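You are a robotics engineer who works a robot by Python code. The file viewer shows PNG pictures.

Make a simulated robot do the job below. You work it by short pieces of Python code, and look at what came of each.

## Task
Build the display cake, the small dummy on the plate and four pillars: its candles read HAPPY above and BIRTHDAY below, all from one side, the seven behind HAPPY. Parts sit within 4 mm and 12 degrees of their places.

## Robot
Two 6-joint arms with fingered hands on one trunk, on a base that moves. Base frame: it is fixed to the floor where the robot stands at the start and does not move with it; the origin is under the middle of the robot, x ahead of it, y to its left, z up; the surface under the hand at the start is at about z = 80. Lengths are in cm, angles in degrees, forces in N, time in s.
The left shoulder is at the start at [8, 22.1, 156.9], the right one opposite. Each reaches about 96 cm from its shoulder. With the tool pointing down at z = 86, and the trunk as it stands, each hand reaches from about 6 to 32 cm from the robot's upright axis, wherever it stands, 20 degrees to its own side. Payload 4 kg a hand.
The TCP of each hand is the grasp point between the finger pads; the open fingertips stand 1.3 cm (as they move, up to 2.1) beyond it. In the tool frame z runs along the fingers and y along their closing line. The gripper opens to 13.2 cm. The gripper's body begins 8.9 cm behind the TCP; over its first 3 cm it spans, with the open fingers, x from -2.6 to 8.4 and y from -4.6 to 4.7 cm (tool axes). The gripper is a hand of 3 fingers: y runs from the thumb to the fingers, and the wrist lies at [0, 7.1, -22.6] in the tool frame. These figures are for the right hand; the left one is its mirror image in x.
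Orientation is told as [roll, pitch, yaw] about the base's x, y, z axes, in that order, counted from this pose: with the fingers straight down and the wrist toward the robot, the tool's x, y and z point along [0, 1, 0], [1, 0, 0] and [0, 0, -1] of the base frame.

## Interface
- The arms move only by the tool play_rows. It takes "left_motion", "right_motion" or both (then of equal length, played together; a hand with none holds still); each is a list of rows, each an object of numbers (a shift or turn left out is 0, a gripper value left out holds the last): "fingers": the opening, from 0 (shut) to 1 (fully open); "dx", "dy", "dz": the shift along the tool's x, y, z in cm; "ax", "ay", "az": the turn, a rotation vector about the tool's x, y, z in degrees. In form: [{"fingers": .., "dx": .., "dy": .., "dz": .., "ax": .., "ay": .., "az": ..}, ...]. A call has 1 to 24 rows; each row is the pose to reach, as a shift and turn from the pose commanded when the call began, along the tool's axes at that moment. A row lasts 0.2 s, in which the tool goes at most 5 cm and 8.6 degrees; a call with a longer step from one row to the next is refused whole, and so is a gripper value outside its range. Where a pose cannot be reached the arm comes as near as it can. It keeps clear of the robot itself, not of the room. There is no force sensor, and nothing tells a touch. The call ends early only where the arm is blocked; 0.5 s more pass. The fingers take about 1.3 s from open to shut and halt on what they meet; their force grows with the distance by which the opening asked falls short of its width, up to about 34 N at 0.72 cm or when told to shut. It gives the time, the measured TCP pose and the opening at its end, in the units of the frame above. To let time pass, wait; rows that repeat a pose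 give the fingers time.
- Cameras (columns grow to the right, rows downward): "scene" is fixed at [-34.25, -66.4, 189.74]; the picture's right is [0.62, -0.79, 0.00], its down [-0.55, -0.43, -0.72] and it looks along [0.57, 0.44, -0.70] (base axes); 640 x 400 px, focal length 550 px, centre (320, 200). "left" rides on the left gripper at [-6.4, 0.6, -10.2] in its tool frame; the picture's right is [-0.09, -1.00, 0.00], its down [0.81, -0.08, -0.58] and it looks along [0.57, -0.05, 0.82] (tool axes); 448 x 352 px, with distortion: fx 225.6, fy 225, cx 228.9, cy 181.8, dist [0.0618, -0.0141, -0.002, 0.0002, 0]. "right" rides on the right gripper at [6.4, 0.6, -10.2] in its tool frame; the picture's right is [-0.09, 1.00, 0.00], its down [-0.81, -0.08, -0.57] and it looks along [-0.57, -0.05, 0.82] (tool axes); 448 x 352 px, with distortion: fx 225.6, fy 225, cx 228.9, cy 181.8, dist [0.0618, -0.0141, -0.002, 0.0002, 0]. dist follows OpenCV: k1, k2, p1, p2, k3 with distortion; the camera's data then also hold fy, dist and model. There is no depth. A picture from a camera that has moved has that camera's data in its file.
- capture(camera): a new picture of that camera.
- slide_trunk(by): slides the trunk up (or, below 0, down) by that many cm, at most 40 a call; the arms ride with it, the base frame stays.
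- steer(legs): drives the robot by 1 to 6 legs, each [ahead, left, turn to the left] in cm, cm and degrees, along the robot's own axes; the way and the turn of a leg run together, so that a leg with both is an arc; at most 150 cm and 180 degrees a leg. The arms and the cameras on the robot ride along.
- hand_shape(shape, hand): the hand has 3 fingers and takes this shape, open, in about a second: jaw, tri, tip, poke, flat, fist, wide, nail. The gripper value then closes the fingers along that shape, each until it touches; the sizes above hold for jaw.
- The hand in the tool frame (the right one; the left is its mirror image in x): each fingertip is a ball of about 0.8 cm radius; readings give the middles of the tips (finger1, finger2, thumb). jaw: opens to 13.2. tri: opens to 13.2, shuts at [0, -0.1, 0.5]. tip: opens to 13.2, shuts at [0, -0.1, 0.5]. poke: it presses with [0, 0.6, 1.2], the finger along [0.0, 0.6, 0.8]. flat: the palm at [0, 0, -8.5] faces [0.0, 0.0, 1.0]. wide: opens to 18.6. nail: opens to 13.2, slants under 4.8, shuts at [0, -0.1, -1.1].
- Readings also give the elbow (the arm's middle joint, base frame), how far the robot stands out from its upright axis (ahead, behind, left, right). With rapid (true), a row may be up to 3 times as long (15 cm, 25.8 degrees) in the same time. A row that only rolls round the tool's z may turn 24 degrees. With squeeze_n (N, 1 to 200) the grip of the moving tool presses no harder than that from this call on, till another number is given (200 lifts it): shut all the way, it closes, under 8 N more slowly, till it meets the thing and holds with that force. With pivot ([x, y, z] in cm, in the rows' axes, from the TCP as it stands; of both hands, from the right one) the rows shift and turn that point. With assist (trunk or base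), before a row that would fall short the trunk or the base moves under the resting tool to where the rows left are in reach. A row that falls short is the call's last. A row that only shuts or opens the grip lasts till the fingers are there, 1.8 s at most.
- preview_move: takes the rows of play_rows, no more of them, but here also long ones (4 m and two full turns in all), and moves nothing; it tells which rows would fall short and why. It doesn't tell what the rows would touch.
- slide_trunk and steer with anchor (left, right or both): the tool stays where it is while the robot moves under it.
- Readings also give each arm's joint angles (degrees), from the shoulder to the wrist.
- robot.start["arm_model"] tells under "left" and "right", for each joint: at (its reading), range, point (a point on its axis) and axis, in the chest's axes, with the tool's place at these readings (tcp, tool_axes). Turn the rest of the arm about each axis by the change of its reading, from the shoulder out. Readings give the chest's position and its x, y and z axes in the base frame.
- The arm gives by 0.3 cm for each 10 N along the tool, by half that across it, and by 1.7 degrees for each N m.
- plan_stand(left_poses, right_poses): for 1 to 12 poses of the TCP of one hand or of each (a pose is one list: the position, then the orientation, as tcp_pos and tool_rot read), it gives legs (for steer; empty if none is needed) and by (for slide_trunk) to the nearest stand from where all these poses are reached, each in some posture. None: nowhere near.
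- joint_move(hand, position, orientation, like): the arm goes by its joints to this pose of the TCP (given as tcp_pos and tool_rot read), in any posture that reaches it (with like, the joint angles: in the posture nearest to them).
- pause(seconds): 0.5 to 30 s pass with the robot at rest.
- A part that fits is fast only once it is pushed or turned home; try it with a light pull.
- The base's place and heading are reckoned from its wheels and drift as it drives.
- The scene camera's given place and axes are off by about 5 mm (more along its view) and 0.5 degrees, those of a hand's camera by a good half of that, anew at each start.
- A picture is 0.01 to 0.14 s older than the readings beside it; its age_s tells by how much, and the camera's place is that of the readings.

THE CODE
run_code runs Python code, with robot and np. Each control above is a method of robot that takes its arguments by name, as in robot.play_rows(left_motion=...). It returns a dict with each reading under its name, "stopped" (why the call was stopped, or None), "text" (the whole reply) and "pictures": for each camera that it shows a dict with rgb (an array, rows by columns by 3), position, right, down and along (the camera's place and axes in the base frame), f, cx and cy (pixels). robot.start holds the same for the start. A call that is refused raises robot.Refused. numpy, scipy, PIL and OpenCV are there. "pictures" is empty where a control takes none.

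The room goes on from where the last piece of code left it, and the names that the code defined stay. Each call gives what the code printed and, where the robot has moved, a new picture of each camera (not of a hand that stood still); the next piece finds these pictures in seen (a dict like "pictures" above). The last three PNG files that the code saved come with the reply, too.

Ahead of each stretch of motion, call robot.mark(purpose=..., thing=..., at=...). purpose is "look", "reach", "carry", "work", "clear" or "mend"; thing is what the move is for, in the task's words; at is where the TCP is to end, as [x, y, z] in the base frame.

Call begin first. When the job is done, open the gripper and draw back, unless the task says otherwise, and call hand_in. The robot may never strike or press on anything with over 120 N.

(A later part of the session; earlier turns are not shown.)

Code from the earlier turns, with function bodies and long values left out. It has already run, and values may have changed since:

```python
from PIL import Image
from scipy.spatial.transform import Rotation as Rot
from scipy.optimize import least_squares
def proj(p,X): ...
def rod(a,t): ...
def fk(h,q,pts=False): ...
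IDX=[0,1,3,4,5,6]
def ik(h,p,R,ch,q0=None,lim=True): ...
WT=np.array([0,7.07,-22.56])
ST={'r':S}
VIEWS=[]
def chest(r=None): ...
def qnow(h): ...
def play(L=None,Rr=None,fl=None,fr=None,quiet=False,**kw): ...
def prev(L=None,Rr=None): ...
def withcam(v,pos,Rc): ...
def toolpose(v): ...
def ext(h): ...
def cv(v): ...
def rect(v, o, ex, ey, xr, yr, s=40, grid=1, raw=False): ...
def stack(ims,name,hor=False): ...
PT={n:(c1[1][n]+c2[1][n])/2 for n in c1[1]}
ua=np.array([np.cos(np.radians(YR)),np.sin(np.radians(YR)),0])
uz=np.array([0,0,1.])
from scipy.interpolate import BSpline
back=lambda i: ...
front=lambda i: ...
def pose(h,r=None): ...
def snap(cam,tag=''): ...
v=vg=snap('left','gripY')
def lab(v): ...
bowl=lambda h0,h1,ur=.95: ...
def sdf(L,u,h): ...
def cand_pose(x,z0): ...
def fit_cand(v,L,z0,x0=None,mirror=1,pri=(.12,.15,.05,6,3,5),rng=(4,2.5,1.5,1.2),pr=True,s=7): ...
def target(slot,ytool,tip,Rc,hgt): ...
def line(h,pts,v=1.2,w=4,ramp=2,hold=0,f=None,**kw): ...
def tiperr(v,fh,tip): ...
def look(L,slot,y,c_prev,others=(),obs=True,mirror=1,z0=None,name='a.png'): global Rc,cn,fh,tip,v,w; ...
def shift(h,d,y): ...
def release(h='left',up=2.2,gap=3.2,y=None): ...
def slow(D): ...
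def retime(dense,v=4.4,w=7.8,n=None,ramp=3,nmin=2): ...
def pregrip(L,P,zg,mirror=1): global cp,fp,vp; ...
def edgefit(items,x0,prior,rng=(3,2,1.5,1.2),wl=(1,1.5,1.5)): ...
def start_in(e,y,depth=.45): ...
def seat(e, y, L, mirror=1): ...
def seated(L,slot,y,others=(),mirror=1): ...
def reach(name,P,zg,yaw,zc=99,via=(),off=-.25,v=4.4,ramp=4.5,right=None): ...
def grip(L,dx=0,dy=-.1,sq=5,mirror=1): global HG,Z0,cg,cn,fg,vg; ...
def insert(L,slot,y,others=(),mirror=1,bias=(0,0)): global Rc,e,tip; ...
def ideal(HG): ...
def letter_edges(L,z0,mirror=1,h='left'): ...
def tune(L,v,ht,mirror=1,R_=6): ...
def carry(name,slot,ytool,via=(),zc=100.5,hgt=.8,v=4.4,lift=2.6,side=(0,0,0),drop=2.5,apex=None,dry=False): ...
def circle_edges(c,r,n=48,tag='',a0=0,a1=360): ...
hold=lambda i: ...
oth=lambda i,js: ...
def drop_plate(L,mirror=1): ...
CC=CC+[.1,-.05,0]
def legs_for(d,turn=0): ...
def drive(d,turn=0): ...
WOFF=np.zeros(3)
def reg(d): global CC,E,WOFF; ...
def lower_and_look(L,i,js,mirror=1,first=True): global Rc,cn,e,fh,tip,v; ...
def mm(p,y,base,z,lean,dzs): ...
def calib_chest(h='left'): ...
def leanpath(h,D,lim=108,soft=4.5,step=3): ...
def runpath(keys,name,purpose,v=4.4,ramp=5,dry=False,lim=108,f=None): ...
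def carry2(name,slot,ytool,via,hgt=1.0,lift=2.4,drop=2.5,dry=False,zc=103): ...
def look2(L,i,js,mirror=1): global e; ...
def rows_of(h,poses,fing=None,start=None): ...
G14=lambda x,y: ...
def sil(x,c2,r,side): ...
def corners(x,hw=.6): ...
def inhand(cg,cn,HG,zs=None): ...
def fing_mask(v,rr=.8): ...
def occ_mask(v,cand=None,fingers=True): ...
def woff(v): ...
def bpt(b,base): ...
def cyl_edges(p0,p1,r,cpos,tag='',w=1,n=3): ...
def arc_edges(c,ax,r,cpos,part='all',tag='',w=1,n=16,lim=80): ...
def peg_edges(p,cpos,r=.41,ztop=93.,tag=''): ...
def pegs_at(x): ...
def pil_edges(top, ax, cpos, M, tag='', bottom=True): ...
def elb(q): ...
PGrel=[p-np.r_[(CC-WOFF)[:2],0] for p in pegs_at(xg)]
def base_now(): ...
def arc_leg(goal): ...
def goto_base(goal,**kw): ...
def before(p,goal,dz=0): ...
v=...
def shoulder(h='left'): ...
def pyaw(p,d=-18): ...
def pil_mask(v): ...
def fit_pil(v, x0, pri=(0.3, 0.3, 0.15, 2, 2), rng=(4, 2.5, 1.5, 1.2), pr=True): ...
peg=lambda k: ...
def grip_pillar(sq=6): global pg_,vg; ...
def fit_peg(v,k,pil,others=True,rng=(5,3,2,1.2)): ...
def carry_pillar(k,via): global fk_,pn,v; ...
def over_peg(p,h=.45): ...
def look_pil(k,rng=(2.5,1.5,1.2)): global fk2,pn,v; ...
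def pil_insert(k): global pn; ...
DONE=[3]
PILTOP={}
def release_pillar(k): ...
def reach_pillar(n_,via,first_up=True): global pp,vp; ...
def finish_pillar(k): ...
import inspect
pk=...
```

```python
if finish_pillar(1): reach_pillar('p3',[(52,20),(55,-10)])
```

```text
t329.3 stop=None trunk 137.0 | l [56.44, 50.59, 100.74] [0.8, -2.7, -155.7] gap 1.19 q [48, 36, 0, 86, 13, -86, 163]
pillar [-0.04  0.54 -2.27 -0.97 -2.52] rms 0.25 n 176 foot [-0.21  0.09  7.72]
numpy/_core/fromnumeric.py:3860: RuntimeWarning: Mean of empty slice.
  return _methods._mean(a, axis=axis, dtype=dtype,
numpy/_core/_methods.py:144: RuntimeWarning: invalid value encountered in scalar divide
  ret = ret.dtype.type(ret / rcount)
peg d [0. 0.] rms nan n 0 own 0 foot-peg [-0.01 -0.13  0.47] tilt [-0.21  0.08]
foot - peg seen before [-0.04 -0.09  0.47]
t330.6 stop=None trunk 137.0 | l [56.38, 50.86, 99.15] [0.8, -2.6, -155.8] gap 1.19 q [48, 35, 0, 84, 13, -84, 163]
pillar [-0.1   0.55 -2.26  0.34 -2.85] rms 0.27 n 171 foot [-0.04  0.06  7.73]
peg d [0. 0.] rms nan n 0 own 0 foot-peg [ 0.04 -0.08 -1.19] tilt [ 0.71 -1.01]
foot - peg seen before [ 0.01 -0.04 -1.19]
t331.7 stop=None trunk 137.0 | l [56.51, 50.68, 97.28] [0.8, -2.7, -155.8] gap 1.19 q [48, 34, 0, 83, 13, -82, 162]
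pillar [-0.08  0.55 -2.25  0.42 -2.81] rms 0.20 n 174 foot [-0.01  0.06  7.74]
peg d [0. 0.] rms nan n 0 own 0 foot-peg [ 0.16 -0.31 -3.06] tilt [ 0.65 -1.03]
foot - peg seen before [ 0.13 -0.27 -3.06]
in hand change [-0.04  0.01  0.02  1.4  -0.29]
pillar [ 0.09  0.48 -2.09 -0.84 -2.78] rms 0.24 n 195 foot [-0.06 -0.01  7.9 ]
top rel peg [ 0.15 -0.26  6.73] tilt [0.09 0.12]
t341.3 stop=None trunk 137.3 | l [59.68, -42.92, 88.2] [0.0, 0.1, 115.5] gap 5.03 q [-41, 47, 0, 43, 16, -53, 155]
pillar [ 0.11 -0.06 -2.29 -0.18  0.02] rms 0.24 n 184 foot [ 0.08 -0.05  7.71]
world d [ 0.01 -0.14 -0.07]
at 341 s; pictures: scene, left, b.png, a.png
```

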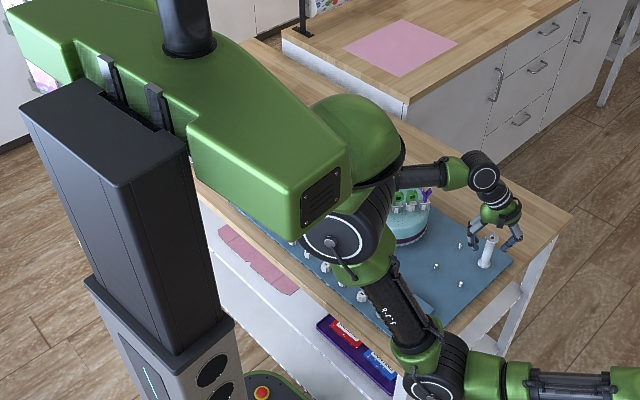

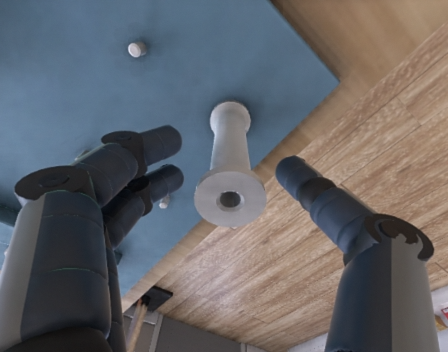

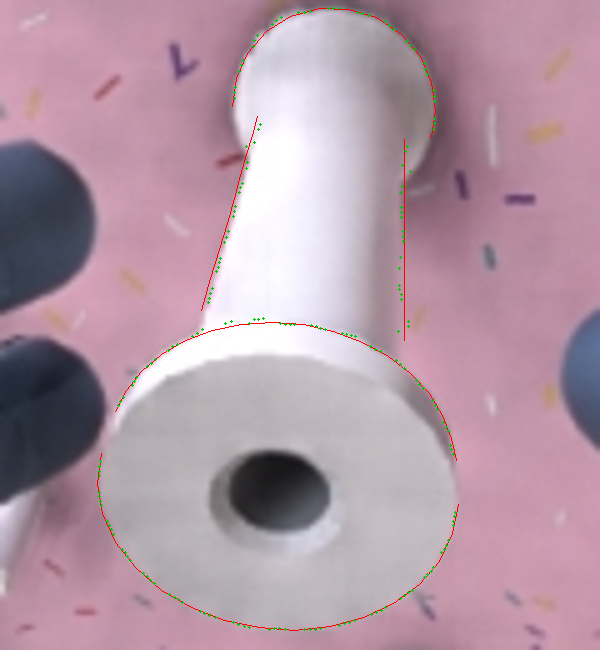

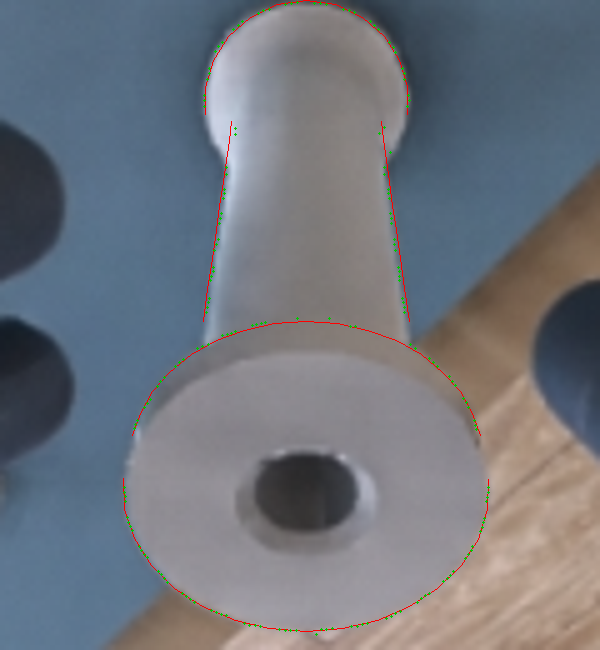

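```python
if grip_pillar():
    ZP=toolpose(vg)[0][2]-80.63
    if carry_pillar(0,[(57,-12),(54,18)]): pk=fk_['p'].copy();print(pk-peg(0))
```

```text
t344.0 stop=None trunk 137.3 | l [59.64, -43.06, 88.08] [0.0, 0.1, 115.5] gap 1.40 q [-41, 48, 0, 42, 16, -52, 155]
pillar [ 0.09  0.16 -2.38 -0.93 -0.68] rms 0.22 n 170 foot [-0.07  0.04  7.62]
[[-1.25, 1.37, 0.51], [1.27, 1.29, 0.46], [0.0, -1.71, 0.37]]
t351.9 stop=None trunk 137.1 | l [55.38, 38.86, 101.57] [-0.1, 0.1, -162.1] gap 1.43 q [40, 24, 0, 107, 12, -92, 166]
pillar [-0.07  0.08 -2.42  0.47  0.05] rms 0.23 n 171 foot [0.02 0.09 7.58]
peg d [ 0.07 -0.08] rms 0.34 n 18 own 18 foot-peg [ 0.69 -1.92  1.36] tilt [ 0.16 -0.37]
[ 0.07 -0.08  0.  ]
at 352 s; pictures: scene, left, a.png
```

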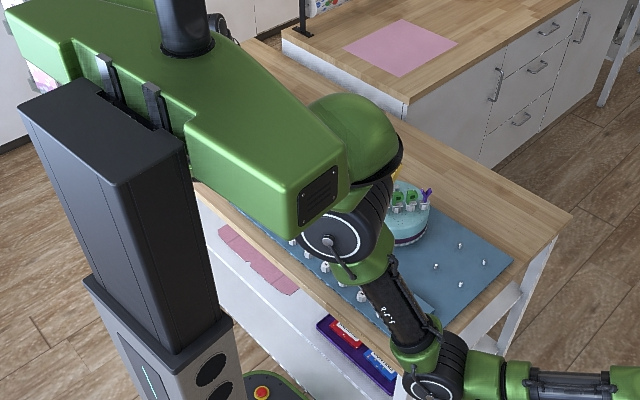

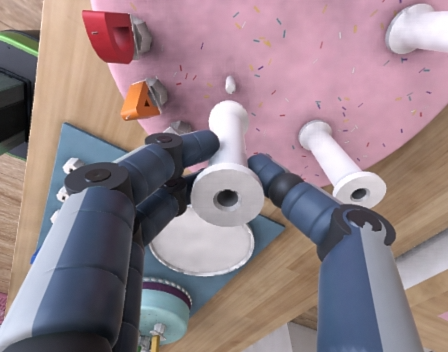

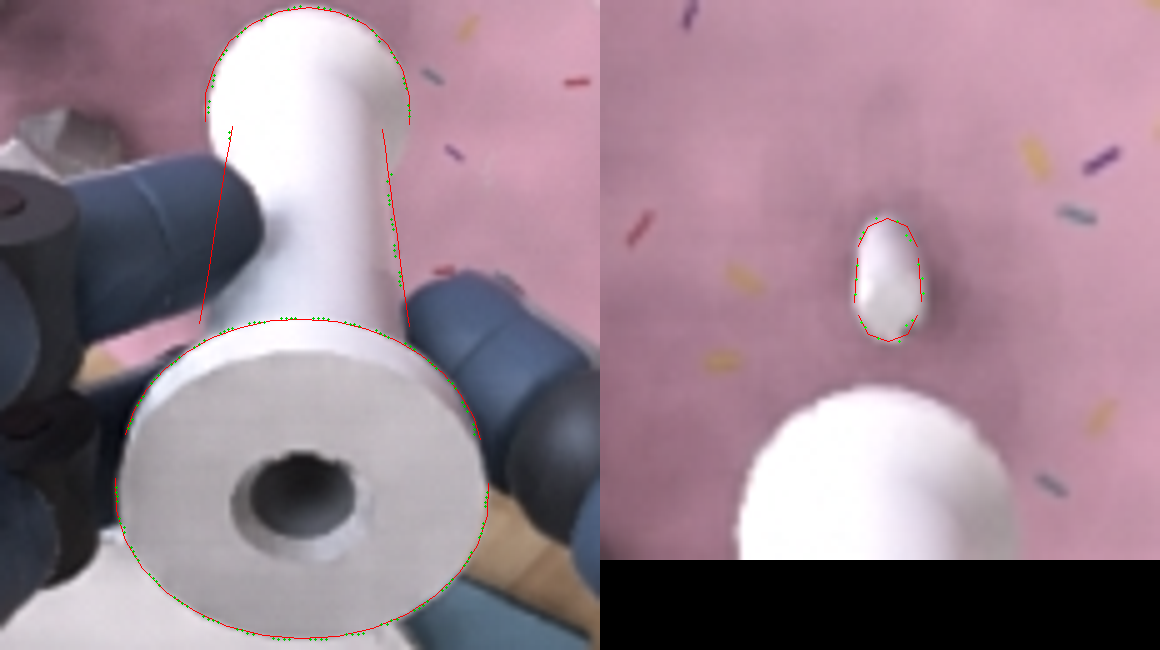

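```python
print(finish_pillar(0)); print(DONE,PILTOP)
```

```text
t353.1 stop=None trunk 137.1 | l [54.73, 40.83, 100.69] [-0.1, 0.1, -162.1] gap 1.43 q [42, 24, 0, 105, 13, -91, 164]
pillar [-0.08  0.08 -2.44  0.57  0.1 ] rms 0.25 n 166 foot [0.02 0.1  7.56]
peg d [0. 0.] rms nan n 0 own 0 foot-peg [ 0.13 -0.06  0.49] tilt [ 0.14 -0.55]
foot - peg seen before [0.05 0.02 0.49]
t354.3 stop=None trunk 137.1 | l [54.81, 40.82, 99.16] [-0.1, 0.1, -162.1] gap 1.45 q [42, 23, 0, 104, 13, -89, 164]
pillar [-0.11  0.08 -2.44  1.39 -0.01] rms 0.24 n 167 foot [0.14 0.08 7.55]
peg d [0. 0.] rms nan n 0 own 0 foot-peg [ 0.19 -0.13 -1.  ] tilt [ 0.54 -1.29]
foot - peg seen before [ 0.12 -0.05 -1.  ]
t355.5 stop=None trunk 137.1 | l [54.76, 40.6, 96.97] [-0.1, 0.0, -162.1] gap 1.45 q [42, 21, 0, 103, 13, -86, 163]
pillar [-0.05  0.07 -2.44  0.84  0.18] rms 0.24 n 172 foot [0.09 0.1  7.56]
peg d [0. 0.] rms nan n 0 own 0 foot-peg [ 0.13 -0.26 -3.22] tilt [ 0.12 -0.81]
foot - peg seen before [ 0.06 -0.18 -3.22]
in hand change [ 0.02 -0.02 -0.    0.26  0.08]
pillar [ 0.06 -0.02 -2.28 -0.09 -0.03] rms 0.26 n 192 foot [ 0.05 -0.03  7.72]
top rel peg [ 0.13 -0.23  6.68] tilt [0.1  0.16]
True
[3, 2, 1, 0] {3: array([7.64, 3.79, 8.06]), 2: array([ 6.25, -6.14,  8.06]), 1: array([-2.16,  5.12,  8.1 ]), 0: array([-3.61, -4.75,  8.05])}
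at 357 s; pictures: scene, left, b.png
```

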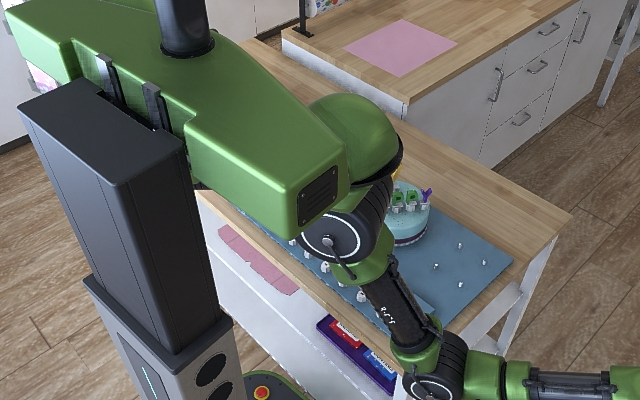

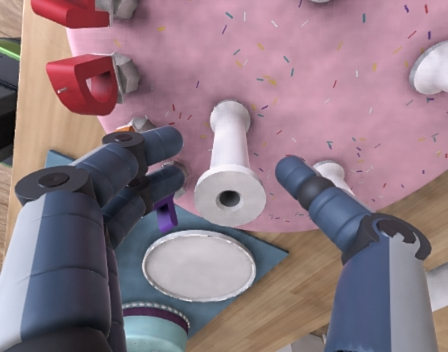

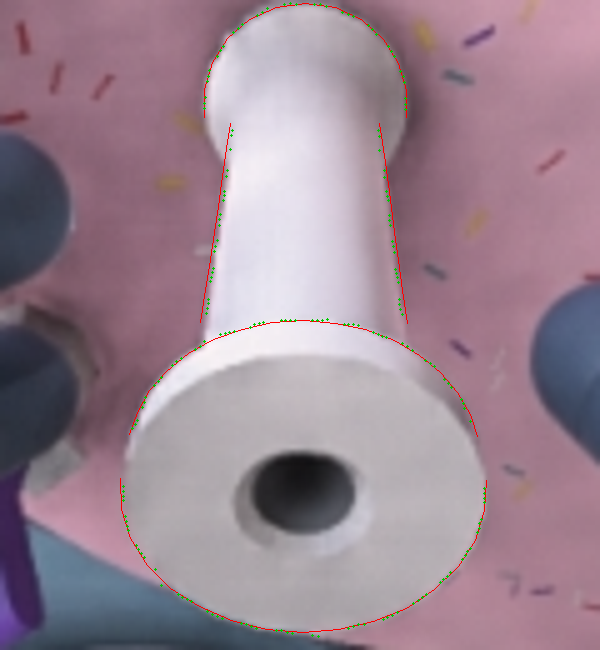

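```python
print(ST['r']['text'])
w=VIEWS[-1];print(w.keys())
Image.fromarray(w['rgb']).crop((120,200,290,352)).resize((170*7,152*7),Image.BICUBIC).save('a.png')
print(PT)
```

```text
t: 356.9
left_tcp_pos: [54.71, 40.6, 97.02]
left_tool_rot: [-0.1, 0.1, -162.1]
left_finger_gap: 4.87
left_shape: jaw
left_fingertips: [[-1.2, 3.28, 0.55], [1.15, 3.21, 0.46], [0.04, -3.37, 0.5]]
left_joint angles: [42.0, 21.1, 0.0, 103.2, 13.1, -86.1, 163.2]
left_elbow: [23.75, 19.61, 103.39]
right_tcp_pos: [30.35, -89.99, 92.04]
right_tool_rot: [7.0, 4.3, 138.8]
right_finger_gap: 13.17
right_shape: jaw
right_fingertips: [[1.28, 7.44, 0.48], [-1.2, 7.4, 0.51], [0.07, -7.54, 0.39]]
right_joint angles: [65.9, 21.8, 0.0, 91.6, 15.4, -71.1, 150.1]
right_elbow: [13.77, -51.55, 103.66]
left joints allow a turn about the tool's z of: [70.0, -10.0]
trunk travel left (down, up): [-62.5, 21.5]
robot x, y, heading: [1.07, -12.2, -3.6]
stands out: [57.0, 29.0, 64.8, 81.6]
chest position: [1.4, -12.51, 137.1]
chest axes: [[0.9981, -0.0621, -0.0019], [0.0621, 0.9981, 0.0004], [0.0019, -0.0005, 1.0]]
dict_keys(['position', 'right', 'down', 'along', 'f', 'cx', 'cy', 'fy', 'dist', 'model', 'age_s', 'rgb', 'tcp', 'R', 'tips', 'gap', 'cam', 'tag', 'id'])
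{'e': array([ 38.71, -32.36,  83.94]), 'm2': array([75.79, 18.51, 80.39]), 'm3': array([ 66.4 , -49.  ,  80.08]), 'm4': array([ 26.57, -43.1 ,  80.4 ]), 'p1': array([ 51.02, -34.53,  90.57]), 'p2': array([ 60.96, -35.95,  90.58]), 'p3': array([ 59.88, -43.4 ,  90.58]), 'p4': array([ 50.45, -43.96,  90.58]), 's1': array([ 51.02, -13.98,  89.33]), 's2': array([ 53.67, -16.43,  89.37]), 's3': array([ 56.28, -18.9 ,  89.36]), 's4': array([ 58.92, -21.37,  89.37]), 's5': array([ 61.55, -23.85,  89.36]), 's7': array([ 60.96, -13.96,  89.34]), 'w1': array([98.08, 19.59, 79.77]), 'w2': array([93.67, 19.86, 80.08]), 'w3': array([77.79, 31.83, 79.72])}
at 357 s; pictures: a.png
```

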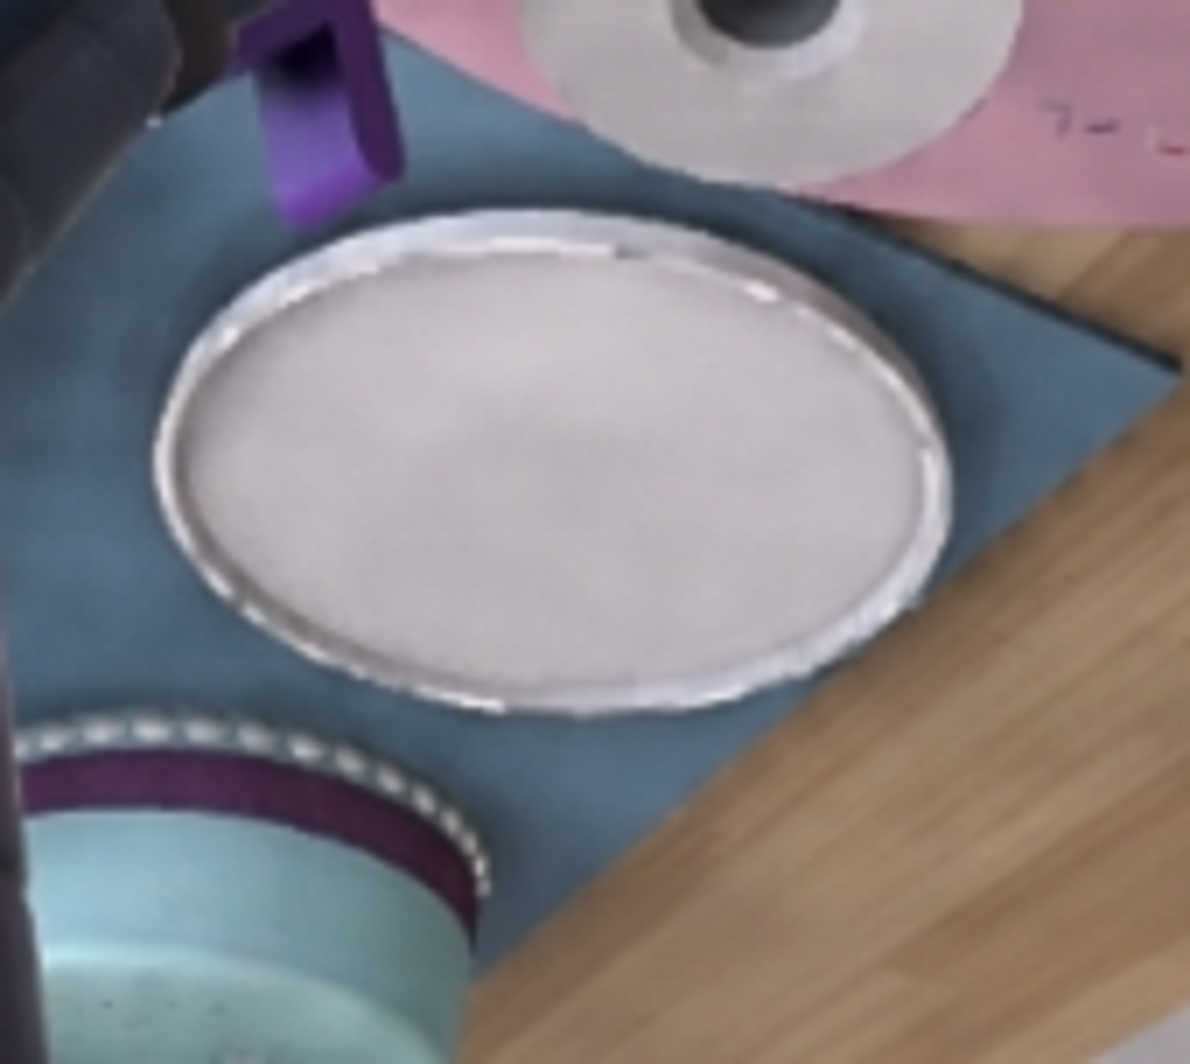

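```python
print([front(i).round(1) for i in (0,3,6)],[back(i).round(1) for i in (0,1,3,6)]);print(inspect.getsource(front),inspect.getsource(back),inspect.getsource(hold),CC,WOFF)
print([(i,v['cam'],v['tag']) for i,v in enumerate(VIEWS)])
stack([Image.fromarray(VIEWS[i]['rgb']).resize((896,704),Image.BICUBIC) for i in (6,7)],'a.png',True)
```

```text
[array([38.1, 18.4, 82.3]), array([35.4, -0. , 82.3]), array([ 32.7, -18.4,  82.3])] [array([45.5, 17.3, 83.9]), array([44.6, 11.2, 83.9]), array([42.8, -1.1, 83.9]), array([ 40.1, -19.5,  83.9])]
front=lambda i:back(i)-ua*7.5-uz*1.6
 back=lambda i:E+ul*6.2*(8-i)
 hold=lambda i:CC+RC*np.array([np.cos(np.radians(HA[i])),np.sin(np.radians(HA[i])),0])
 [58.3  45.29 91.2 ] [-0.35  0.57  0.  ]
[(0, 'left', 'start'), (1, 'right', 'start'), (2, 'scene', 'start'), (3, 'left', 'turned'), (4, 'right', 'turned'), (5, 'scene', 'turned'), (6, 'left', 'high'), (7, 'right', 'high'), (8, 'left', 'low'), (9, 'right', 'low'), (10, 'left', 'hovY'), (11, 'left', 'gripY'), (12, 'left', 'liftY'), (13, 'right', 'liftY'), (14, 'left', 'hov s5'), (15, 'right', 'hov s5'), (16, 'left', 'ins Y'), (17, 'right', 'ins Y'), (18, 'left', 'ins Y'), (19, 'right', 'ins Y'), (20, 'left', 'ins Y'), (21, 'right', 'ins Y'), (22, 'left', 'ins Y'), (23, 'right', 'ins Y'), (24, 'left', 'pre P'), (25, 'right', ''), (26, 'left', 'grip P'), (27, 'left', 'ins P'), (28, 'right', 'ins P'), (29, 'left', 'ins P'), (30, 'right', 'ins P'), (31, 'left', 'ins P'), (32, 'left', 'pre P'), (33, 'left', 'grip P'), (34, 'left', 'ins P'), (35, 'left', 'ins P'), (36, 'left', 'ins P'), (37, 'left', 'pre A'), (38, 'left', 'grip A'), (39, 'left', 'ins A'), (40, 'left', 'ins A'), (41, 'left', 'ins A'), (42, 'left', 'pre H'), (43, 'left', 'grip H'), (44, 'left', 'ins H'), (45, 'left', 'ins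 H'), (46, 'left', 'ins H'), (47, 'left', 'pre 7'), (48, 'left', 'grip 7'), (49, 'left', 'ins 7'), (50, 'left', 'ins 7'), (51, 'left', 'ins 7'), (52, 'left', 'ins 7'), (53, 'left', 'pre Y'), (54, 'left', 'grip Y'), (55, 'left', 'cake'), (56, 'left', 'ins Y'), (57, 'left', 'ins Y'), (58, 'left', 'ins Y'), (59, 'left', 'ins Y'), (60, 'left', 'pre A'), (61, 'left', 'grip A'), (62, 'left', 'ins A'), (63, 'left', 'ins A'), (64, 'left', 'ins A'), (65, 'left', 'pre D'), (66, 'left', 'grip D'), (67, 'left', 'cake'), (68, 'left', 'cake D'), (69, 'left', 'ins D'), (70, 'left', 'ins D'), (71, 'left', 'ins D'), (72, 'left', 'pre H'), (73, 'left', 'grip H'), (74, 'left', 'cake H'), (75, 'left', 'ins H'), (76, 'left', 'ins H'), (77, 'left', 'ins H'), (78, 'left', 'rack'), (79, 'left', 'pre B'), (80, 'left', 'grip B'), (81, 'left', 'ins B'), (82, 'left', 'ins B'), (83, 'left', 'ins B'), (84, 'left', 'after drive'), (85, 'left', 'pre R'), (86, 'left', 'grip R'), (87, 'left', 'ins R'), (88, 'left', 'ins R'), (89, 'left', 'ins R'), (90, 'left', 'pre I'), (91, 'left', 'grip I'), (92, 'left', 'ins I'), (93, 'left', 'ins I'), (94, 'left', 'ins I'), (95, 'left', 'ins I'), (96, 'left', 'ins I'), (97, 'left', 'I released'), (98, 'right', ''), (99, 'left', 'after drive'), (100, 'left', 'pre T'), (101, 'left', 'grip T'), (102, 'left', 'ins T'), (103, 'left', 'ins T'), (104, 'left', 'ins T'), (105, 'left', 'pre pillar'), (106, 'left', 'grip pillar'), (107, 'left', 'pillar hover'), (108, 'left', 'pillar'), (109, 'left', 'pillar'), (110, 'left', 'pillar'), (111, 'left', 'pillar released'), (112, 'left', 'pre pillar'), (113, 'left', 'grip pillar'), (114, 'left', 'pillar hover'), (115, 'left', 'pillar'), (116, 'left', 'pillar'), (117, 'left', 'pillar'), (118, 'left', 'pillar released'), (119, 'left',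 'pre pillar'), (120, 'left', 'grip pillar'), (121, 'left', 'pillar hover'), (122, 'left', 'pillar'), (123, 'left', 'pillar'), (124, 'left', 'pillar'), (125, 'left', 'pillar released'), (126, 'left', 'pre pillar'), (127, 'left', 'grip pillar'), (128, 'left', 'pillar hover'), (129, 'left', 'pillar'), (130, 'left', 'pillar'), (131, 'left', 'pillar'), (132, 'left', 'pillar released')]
at 357 s; pictures: a.png
```

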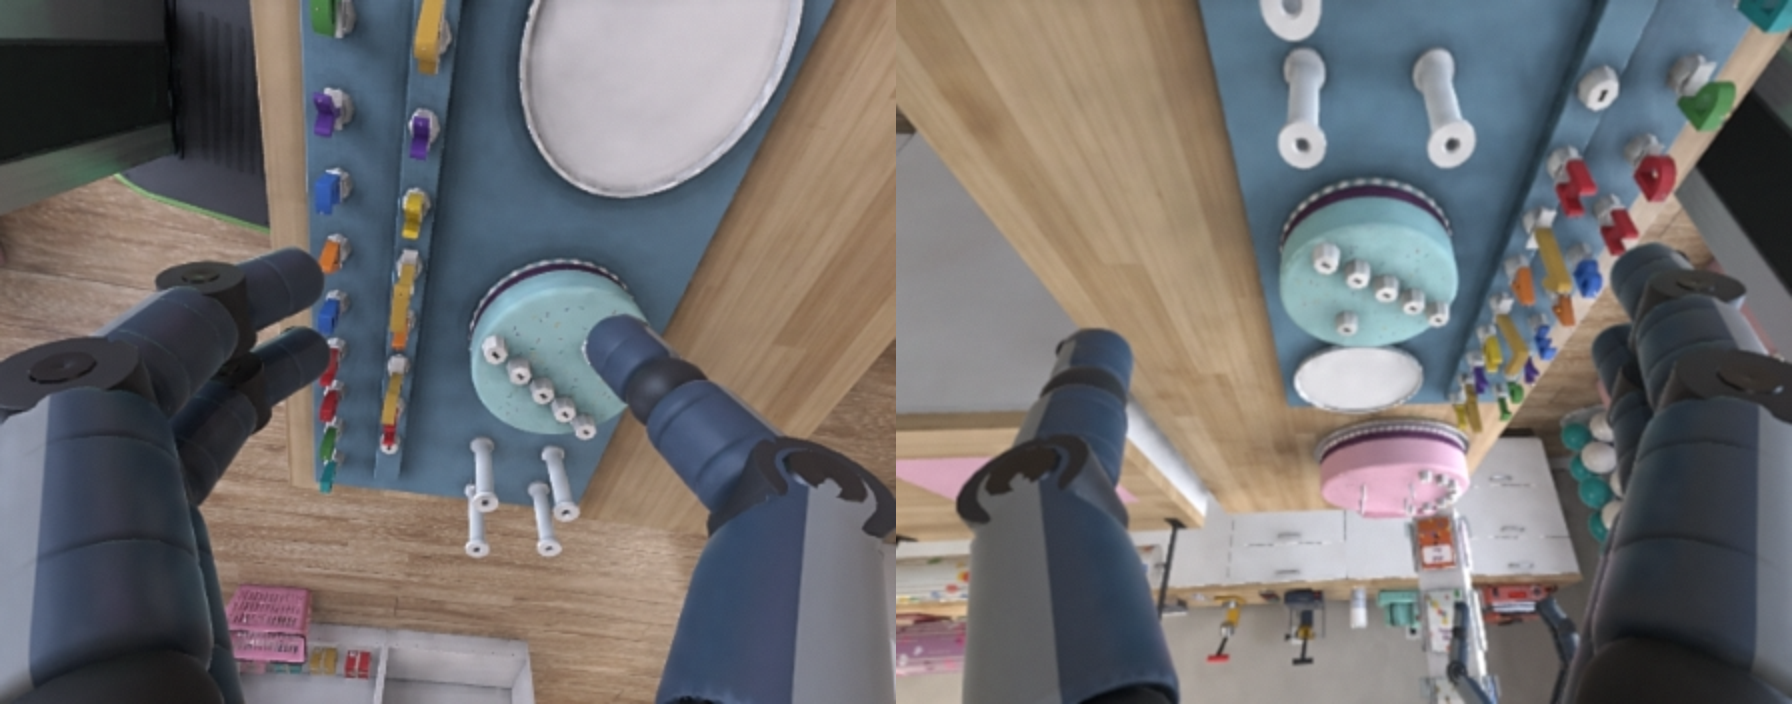

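```python
def hand_sph(h,gap):
    m=1 if h=='right' else -1;S=[]
    yt=gap/2+.8
    for sx,sy in((1.2,1),(-1.2,1),(0,-1)):
        ym=max(yt*.75+1.6,2.6);yk=3.4
        for z,y,r in((.5,yt,.85),(-.6,yt+.22*(ym-yt),.95),(-1.8,yt+.5*(ym-yt),1.15),(-3.2,yt+.8*(ym-yt),1.2),(-4.6,ym,1.5),(-6.2,(2*ym+yk)/3,1.4),(-7.8,(ym+2*yk)/3,1.4)): S.append((sx*(1 if z>-3 else 1.15),sy*y,z,r))
    for x in(-1,1):
        for y in(-3,0,3):
            for z in(-10.4,-12.4): S.append((x,y,z,1.9))
    for x in(4,6.6):
        for y in(-1,2): S.append((m*x,y,-10.8,2.1))
    for u in np.linspace(0,1,4): S.append((0,7.07*u,-15-7.56*u,4.3+u*1.2))
    return np.array(S,float)
def obstacles():
    W=WOFF;PC=CC+np.mean(PGrel,0);O={}
    def cyl(n,c,r,z0,z1): O[n]=(np.array(c[:2],float),r,z0,z1)
    cyl('cake',PC,15.4,80,89.6);cyl('board',PC,17.1,80,81.3)
    for i in range(8): cyl('L%d'%i,hold(i),1.9,89,96.4)
    for k in range(4): cyl('pil%d'%k,peg(k),1.65,89,99.6)
    for n,c,t in(('E',front(3),87.5),('N',back(3),89.2),('4',back(1),93.8),('1',back(6),93.8)): cyl(n,c,2.6 if n in'41' else 1.8,80,t)
    for i in range(9): cyl('bh%d'%i,back(i),3.2,80,82.3);cyl('bk%d'%i,back(i),1.2,80,84);cyl('fh%d'%i,front(i),1.2,80,82.4)
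    if OBJ['plate'] is not None: c=OBJ['plate'];cyl('plate',c,10.3,c[2]-1,c[2])
    if OBJ['dummy'] is not None:
        c,a=OBJ['dummy'];aw=rod(uz,a)@[1,0,0];lf=np.cross(uz,aw);cyl('dummy',c,9.25,c[2]-7,c[2])
        for j in range(5): cyl('D%d'%j,c-2.8*aw+(2-j)*3.61*lf,1.75,c[2],c[2]+6.8)
        for s_ in(-1,1): cyl('seven%d'%s_,c+4*aw+s_*1.2*lf,1.5,c[2],c[2]+10.9)
    return O
OBJ={'plate':np.array([62.04,9.35,82.55])+WOFF,'dummy':(np.array([58.2,-16.85,87.65])+WOFF,46.8)}
def clear_(P,r,O,skip=()):
    out={}
    for n,(c,R_,z0,z1) in O.items():
        if n in skip: continue
        dr=np.linalg.norm(P[:,:2]-c,axis=1)-R_;dz=np.maximum(z0-P[:,2],P[:,2]-z1)
        d=np.where((dr>0)&(dz>0),np.hypot(dr,dz),np.maximum(dr,dz))-r;out[n]=d.min()
    if 'table' not in skip:
        dn=28.7+.0-P@ua+WOFF@ua;dz=P[:,2]-80.65;out['table']=(np.where((dn>0)&(dz>0),np.hypot(dn,dz),np.maximum(dn,dz))-r).min()
    return out
def robot_sph(h,p,R,gap,q=None,ch=None):
    S=hand_sph(h,gap);P=p+S[:,:3]@R.T;r=S[:,3]
    if q is not None:
        el=ch[0]+ch[1]@fk(h,q,True)[2][3];w=p+R@WT;U=np.linspace(.1,1,9)[:,None];P=np.r_[P,w+(el-w)*U];r=np.r_[r,np.linspace(5,6.5,9)]
    return P,r
def worst(d,n=3): return ' '.join('%s %.1f'%(k,v) for k,v in sorted(d.items(),key=lambda t:t[1])[:n])
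def check(h,X,gap,ch=None,q=None,skip=(),every=1,verbose=True):
    ch=ch or chest();q=qnow(h) if q is None else q;O=obstacles();Q=[];W={}
    for i,(p,R) in enumerate(X):
        q,e=ik(h,p,R,ch,q,lim=False);Q.append(q);d=clear_(*robot_sph(h,p,R,gap[i] if np.ndim(gap) else gap,q,ch),O,skip)
        for k,v_ in d.items(): W[k]=min(W.get(k,99),v_)
        if verbose and (i%every==0 or i==len(X)-1): print(i,p.round(1),q[IDX].round(0),'e%.2f'%e,'el',fk(h,q,True)[2][3].round(0),worst(d))
    return np.array(Q),W
def lookpose(h,cam,hd,pitch):
    hh=np.array([np.cos(np.radians(hd)),np.sin(np.radians(hd)),0]);s,c=np.sin(np.radians(pitch)),np.cos(np.radians(pitch))
    z=c*hh-s*uz;up=s*hh+c*uz;x=up if h=='left' else -up;R=np.c_[x,np.cross(z,x),z];return np.array(cam)-R@ext(h)[0],R
print(np.array([22.4,-45.7,0])@ua)
for cam,hd,pt in[((42,28,84.5),-43,25),((42,27,84.5),-41,30),((42,27,84),-41,35),((40,27,84),-38,35),((40,27,84),-38,40)]:
    T=lookpose('left',cam,hd,pt);print(cam,hd,pt);check('left',[T],5,q=np.array([30,20,0,110,-60,-45,150.]))
```

```text
28.725803889757508
(42, 28, 84.5) -43 25
0 [50.9 20.4 86. ] [ 47. -14. 103.  64. -47. 181.] e0.00 el [  4.  18. -37.] bk0 0.9 bh0 1.6 table 1.8
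(42, 27, 84.5) -41 30
0 [51.3 19.7 85. ] [ 43. -15. 105.  55. -42. 187.] e0.00 el [  3.  18. -37.] bk0 0.0 bh0 0.6 table 1.9
(42, 27, 84) -41 35
0 [51.3 19.7 83.5] [ 41. -15. 105.  48. -41. 190.] e0.00 el [  3.  18. -37.] bh0 -0.6 bk0 -0.6 table 0.7
(40, 27, 84) -38 35
0 [49.6 20.2 83.5] [ 43. -17. 107.  47. -40. 191.] e0.00 el [  2.  17. -37.] bk0 -1.0 bh0 -1.0 table 0.7
(40, 27, 84) -38 40
0 [49.6 20.2 82.4] [ 41. -17. 108.  39. -40. 196.] e0.00 el [  2.  17. -37.] bh0 -2.0 bk0 -1.0 table -0.3
at 357 s; pictures: none, as the robot has not moved
```

```python
O=obstacles();ch=chest();PLc=OBJ['plate'].copy();w0=VIEWS[-1]
def camof(h,p,R): t,Re=ext(h);return withcam(w0,p+R@t,R@Re)
def fkw(h,q,ch): p,R=fk(h,q);return ch[0]+ch[1]@p,ch[1]@R
ring=np.array([PLc+10.3*np.array([np.cos(t),np.sin(t),0])-uz for t in np.linspace(0,2*np.pi,16,endpoint=False)])
def cost(x,show=False):
    q=np.zeros(7);q[IDX]=x;p,R,P_=fk('left',q,True);p=ch[0]+ch[1]@p;R=ch[1]@R;c=camof('left',p,R);cp=np.array(c['position'])
    d=clear_(*robot_sph('left',p,R,5,q,ch),O);uv=proj(c,ring);D=np.linalg.norm((cp-PLc)[:2]);te=(cp[2]-81.55)/(D-10.3);dr=np.degrees(np.arctan2(*(cp-PLc)[[1,0]]))
    pos=lambda a:np.maximum(a,0)
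    res=np.r_[pos(2.0-np.array(list(d.values())))*3,pos(np.abs(uv[:,0]-224)-185)*.05,pos(25-uv[:,1])*.05,pos(uv[:,1]-135)*.05,pos(te-.12)*25,(D-24)*.1,pos(dr-143)*.3,pos(17-P_[3][1])*.5]
    if show: print(x.round(0),'tcp',p.round(1),'cam',cp.round(1),'D %.1f te %.2f dir %.0f'%(D,te,dr),'uv',uv.min(0).round(0),uv.max(0).round(0),worst(d),'z',R[:,2],'el',P_[3].round(0))
    return res
for x0 in ([47,-10,103,64,-47,160],[55,-10,103,50,-40,160],[40,-5,110,90,-40,130]):
    r=least_squares(cost,x0,bounds=([-100,-60,10,-160,-110,-166],[100,120,140,160,-15,166]),max_nfev=150);cost(r.x,True);print(r.cost)
```

```text
[ 60.  -8.  98.  71. -68. 165.] tcp [46.2 24.  85.7] cam [39.2 33.5 84.7] D 32.6 te 0.14 dir 134 uv [184. 119.] [343. 135.] table 1.9 bh0 2.0 L6 2.7 z [ 0.53 -0.71 -0.46] el [  7.  21. -38.]
0.5109278544137547
[ 60.  -9.  99.  71. -67. 165.] tcp [46.2 24.1 85.7] cam [39.  33.4 84.7] D 32.7 te 0.14 dir 134 uv [179. 119.] [336. 135.] table 1.9 bh0 2.0 bk0 2.9 z [ 0.55 -0.69 -0.46] el [  6.  20. -38.]
0.5216352719158142
[ 59. -11. 101.  71. -61. 166.] tcp [46.7 24.5 85.7] cam [38.6 33.2 84.7] D 32.8 te 0.14 dir 135 uv [159. 119.] [314. 135.] table 1.9 bh0 2.0 bk0 3.0 z [ 0.61 -0.64 -0.46] el [  6.  19. -37.]
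0.5307902954346954
at 357 s; pictures: none, as the robot has not moved
```

```python
def jspline(h,Qs,ch,N=120,p0=None,deg=3):
    C=np.array(Qs,float);k=min(deg,len(C)-1);t=np.r_[[0]*k,np.linspace(0,1,len(C)-k+1),[1]*k];U=np.linspace(0,1,N);D=[fkw(h,q,ch) for q in BSpline(t,C,k)(U)]
    if p0 is not None:
        e=p0[0]-D[0][0];er=Rot.from_matrix(D[0][1].T@p0[1]).as_rotvec();D=[(p+e*(1-u),R@Rot.from_rotvec(er*(1-u)).as_matrix()) for (p,R),u in zip(D,U)]
    return D
def Q7(x): q=np.zeros(7);q[IDX]=x;return q
p0,R0n=pose('left');q0=ik('left',p0,R0n,ch,qnow('left'))[0]
pe,Re_=fkw('left',Q7([60,-8,98,71,-68,164]),ch);pe=pe+[-.3,.3,-.6];qe=ik('left',pe,Re_,ch,Q7([60,-8,98,71,-68,164]))[0];print(pe,qe)
qa=ik('left',p0+4*uz,R0n,ch,q0)[0];qb=ik('left',p0+9*uz,R0n,ch,q0)[0]
Rm=R0n@Rot.from_rotvec(.4*Rot.from_matrix(R0n.T@Re_).as_rotvec()).as_matrix()
qc=ik('left',np.array([49,30,107]),Rm,ch,(qb+qe)/2,lim=False)[0];qc[6]=min(qc[6],164)
qd=ik('left',pe+[-1,0,12],Re_,ch,qe,lim=False)[0];qd[6]=min(qd[6],164);qf=ik('left',pe+[0,0,4],Re_,ch,qe,lim=False)[0];qf[6]=min(qf[6],164)
D=jspline('left',[q0,qa,qb,qc,qd,qf,qe],ch,p0=(p0,R0n));X=retime(D,v=3.5,w=7,ramp=4)
Q,W=check('left',X,5);print(worst(W,6));print(prev(L=X)['text'][:300])
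```

```text
[45.94 24.91 85.13] [ 60.73  -7.76   0.    96.77  71.46 -68.37 162.74]
0 [54.7 40.6 97.4] [ 41.  22. 103.  13. -86. 164.] e0.00 el [ 21.  34. -33.] pil0 0.9 L6 1.0 L7 1.5
1 [54.7 40.6 98.7] [ 41.  23. 104.  13. -88. 164.] e0.00 el [ 21.  34. -33.] pil0 0.9 L6 1.7 L7 2.1
2 [ 54.7  40.6 100.8] [ 41.  24. 105.  13. -91. 165.] e0.00 el [ 22.  35. -33.] pil0 1.0 L6 3.4 L7 3.7
3 [ 54.3  40.1 103.7] [ 42.  26. 108.  14. -95. 165.] e0.00 el [ 22.  35. -32.] pil0 3.0 pil2 5.8 L6 6.0
4 [ 52.3  38.1 105.2] [ 44.  23. 115.  21. -98. 165.] e0.00 el [ 21.  35. -33.] pil0 4.5 L6 7.2 L5 7.3
5 [ 50.2  35.7 104.4] [ 46.  18. 120.  29. -98. 165.] e0.00 el [ 18.  33. -34.] pil0 4.7 L6 6.1 L5 6.6
6 [ 48.5  33.5 102.5] [ 49.  13. 122.  37. -96. 164.] e0.00 el [ 15.  31. -36.] L6 4.6 L7 5.3 pil0 5.6
7 [ 47.4  31.7 100.5] [ 52.   8. 122.  43. -92. 164.] e0.00 el [ 13.  29. -37.] L7 3.5 L6 4.4 L5 6.6
8 [46.7 30.2 98.6] [ 55.   4. 121.  49. -88. 164.] e0.00 el [ 11.  27. -37.] L7 2.5 L6 4.4 L5 6.9
9 [46.2 29.  97. ] [ 57.   1. 119.  54. -85. 164.] e0.00 el [ 10.  26. -37.] L7 2.6 L6 4.1 L5 4.2
10 [45.8 27.9 95.4] [ 59.  -2. 117.  59. -81. 164.] e0.00 el [  9.  24. -38.] L5 2.2 L7 2.5 L6 3.4
11 [45.6 27.  93.6] [ 60.  -5. 114.  63. -78. 164.] e0.00 el [  8.  23. -38.] L5 1.9 L7 2.3 L6 2.7
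12 [45.6 26.2 91.4] [ 61.  -7. 110.  66. -74. 164.] e0.00 el [  7.  21. -38.] L6 2.3 L7 2.5 L5 2.8
13 [45.8 25.6 88.9] [ 61.  -8. 105.  69. -71. 164.] e0.00 el [  7.  21. -38.] L6 2.4 L7 2.7 L5 2.9
14 [45.9 25.2 86.8] [ 61.  -8. 100.  70. -70. 163.] e0.00 el [  7.  21. -38.] L6 2.6 L7 2.8 cake 2.8
15 [45.9 25.  85.6] [ 61.  -8.  98.  71. -69. 163.] e0.00 el [  7.  21. -38.] table 2.0 L6 2.6 bh0 2.8
16 [45.9 24.9 85.1] [ 61.  -8.  97.  71. -68. 163.] e0.00 el [  7.  21. -38.] table 1.5 bh0 2.5 L6 2.6
pil0 0.9 L6 1.0 table 1.5 L7 1.5 L5 1.9 bh0 2.5
every row is in reach
left fingertips at the last pose, as now bent (base frame): [[43.3, 23.3, 83.6], [43.8, 22.3, 85.7], [49.0, 26.6, 85.3]]
at 357 s; pictures: scene
```

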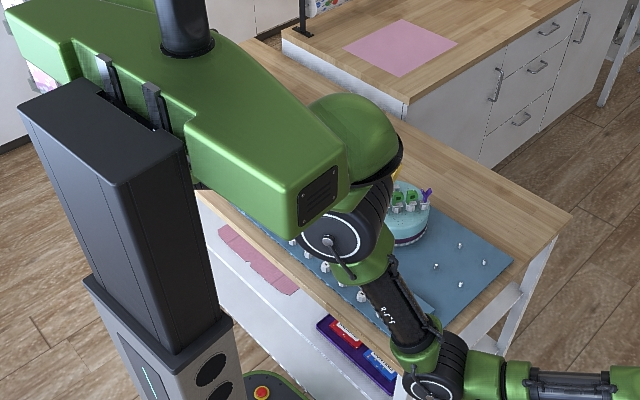

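```python
pe=np.array([43.3,24.2,85.3]);qe=ik('left',pe,Re_,ch,qe)[0];qe[6]=min(qe[6],164)
qc=ik('left',np.array([48,29,108]),Rm,ch,(qb+qe)/2,lim=False)[0];qc[6]=min(qc[6],164)
qd=ik('left',pe+[-1,-1,13],Re_,ch,qe,lim=False)[0];qd[6]=min(qd[6],164);qf=ik('left',pe+[0,0,4],Re_,ch,qe,lim=False)[0];qf[6]=min(qf[6],164)
D=jspline('left',[q0,qa,qb,qc,qd,qf,qe],ch,p0=(p0,R0n));X=retime(D,v=3.5,w=7,ramp=4)
Q,W=check('left',X,5,every=2);print(worst(W,8));t=prev(L=X)['text'];print(t[:200]);cost(qe[IDX],True)
if t.startswith('every row') and min(W['L5'],W['L4'])>3:
    robot.mark(purpose='look',thing='feet under the plate',at=list(X[-1][0]));play(L=X)
    vl=snap('left','under plate');c=cv(vl);print(c['position']);uv=proj(c,ring);b=np.r_[uv.min(0)-[12,22],uv.max(0)+[12,14]].astype(int)
    Image.fromarray(vl['rgb']).crop(tuple(b)).rotate(180).resize(((b[2]-b[0])*8,(b[3]-b[1])*8),Image.BICUBIC).save('a.png');print(b)
```

```text
0 [54.7 40.6 97.4] [ 41.  22. 103.  13. -86. 164.] e0.00 el [ 21.  34. -33.] pil0 0.9 L6 1.0 L7 1.5
2 [ 54.7  40.6 100.7] [ 41.  24. 105.  13. -91. 165.] e0.00 el [ 22.  35. -33.] pil0 1.0 L6 3.3 L7 3.6
4 [ 52.5  38.4 105.5] [ 43.  24. 114.  19. -99. 165.] e0.00 el [ 21.  35. -33.] pil0 4.7 L6 7.5 L5 7.6
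6 [ 48.1  33.9 104.2] [ 48.  15. 124.  33. -99. 164.] e0.00 el [ 16.  32. -35.] L6 6.2 pil0 6.3 L7 6.9
8 [ 45.2  30.1 100.3] [ 54.   4. 126.  47. -93. 164.] e0.00 el [ 11.  27. -37.] L7 4.3 L6 5.3 L5 8.6
10 [43.7 27.5 97.1] [ 59.  -3. 123.  57. -86. 164.] e0.00 el [  8.  24. -38.] L7 5.0 L5 5.4 L6 5.6
12 [43.  25.7 93.8] [ 63.  -9. 117.  64. -80. 164.] e0.00 el [  7.  20. -38.] L6 4.7 L5 4.9 L7 5.1
14 [43.2 24.7 89. ] [ 64. -11. 107.  70. -74. 163.] e0.00 el [  6.  19. -38.] L6 4.9 L7 5.4 L5 5.4
16 [43.3 24.3 85.7] [ 64. -11. 101.  72. -72. 162.] e0.00 el [  6.  19. -38.] table 2.2 fh0 3.2 bh0 3.5
17 [43.3 24.2 85.3] [ 64. -11. 100.  72. -72. 162.] e0.00 el [  6.  19. -38.] table 1.7 fh0 3.0 bh0 3.3
pil0 0.9 L6 1.0 L7 1.5 table 1.7 L5 2.1 fh0 3.0 bh0 3.3 pil2 3.8
every row is in reach
left fingertips at the last pose, as now bent (base frame): [[40.6, 22.6, 83.8], [41.2, 21.6, 85.9], [46.4, 25.9, 85.5]]
[ 64. -11. 100.  72. -72. 162.] tcp [43.3 24.2 85.3] cam [36.2 33.6 84.4] D 34.8 te 0.12 dir 137 uv [201. 125.] [350. 139.] table 1.7 fh0 3.0 bh0 3.3 z [ 0.54 -0.7  -0.47] el [  6.  19. -38.]
at 357 s; pictures: scene
```

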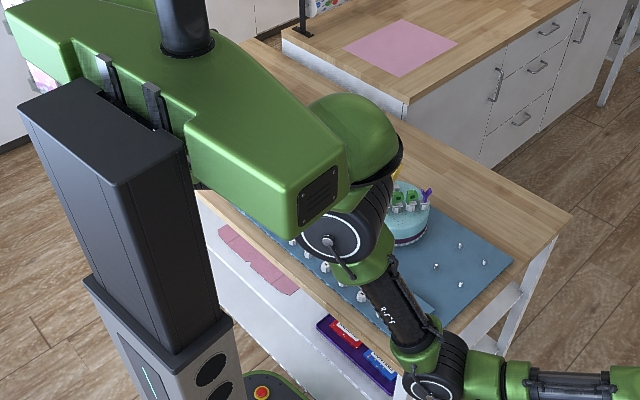

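```python
robot.mark(purpose='look',thing='feet under the plate',at=list(X[-1][0]));play(L=X)
vl=snap('left','under plate');c=cv(vl);print(c['position']);uv=proj(c,ring);b=np.r_[uv.min(0)-[12,22],uv.max(0)+[12,14]].astype(int)
Image.fromarray(vl['rgb']).crop(tuple(b)).rotate(180).resize(((b[2]-b[0])*8,(b[3]-b[1])*8),Image.BICUBIC).save('a.png');print(b)
```

```text
t360.9 stop=None trunk 137.1 | l [43.27, 24.31, 85.28] [61.5, 5.8, -145.6] gap 4.94 q [65, -11, 0, 100, 72, -73, 161]
[36.19 33.74 84.41]
[188 104 361 154]
at 361 s; pictures: scene, left, a.png
```

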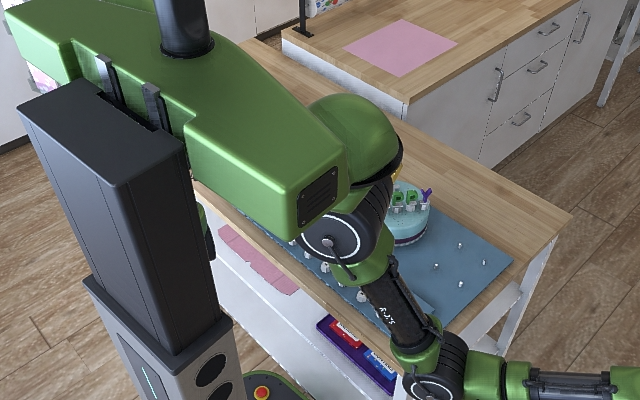

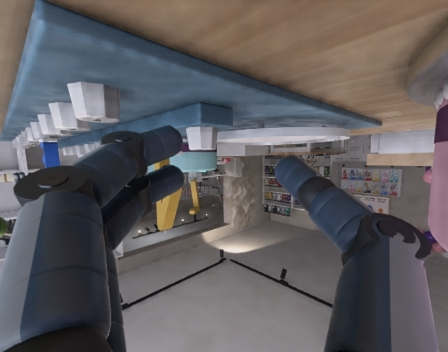

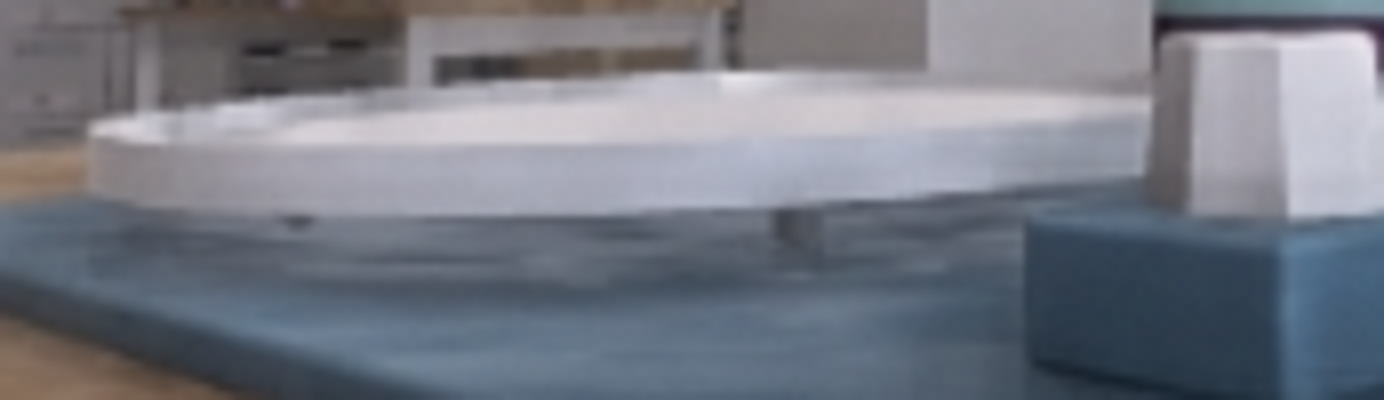

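```python
ims=[vl['rgb'].astype(float)]+[robot.capture(camera='left')['pictures']['left']['rgb'].astype(float) for _ in range(5)]
print([np.abs(i-ims[0]).mean().round(2) for i in ims]);va=dict(vl);va['rgb']=np.mean(ims,0).round().astype(np.uint8)
c=cv(va);cp=np.array(c['position']);hv=(PLc-cp)*[1,1,0];Dv=np.linalg.norm(hv);hv/=Dv;rv=np.cross(hv,uz);print(Dv,np.degrees(np.arctan2(hv[1],hv[0])))
o=np.r_[PLc[:2],82]
im1=rect(va,o,rv,uz,(-12,10),(-4,2),s=70)
a=np.asarray(rect(va,o,rv,uz,(-12,10),(-4,2),s=70,grid=0)).astype(float);a=np.clip((a-50)*3.2,0,255).astype(np.uint8)
stack([im1,Image.fromarray(a)],'a.png')
```

```text
[np.float64(0.0), np.float64(9.1), np.float64(16.65), np.float64(22.82), np.float64(11.87), np.float64(4.74)]
34.89855336288156 -43.05332840893398
at 361 s; pictures: a.png
```

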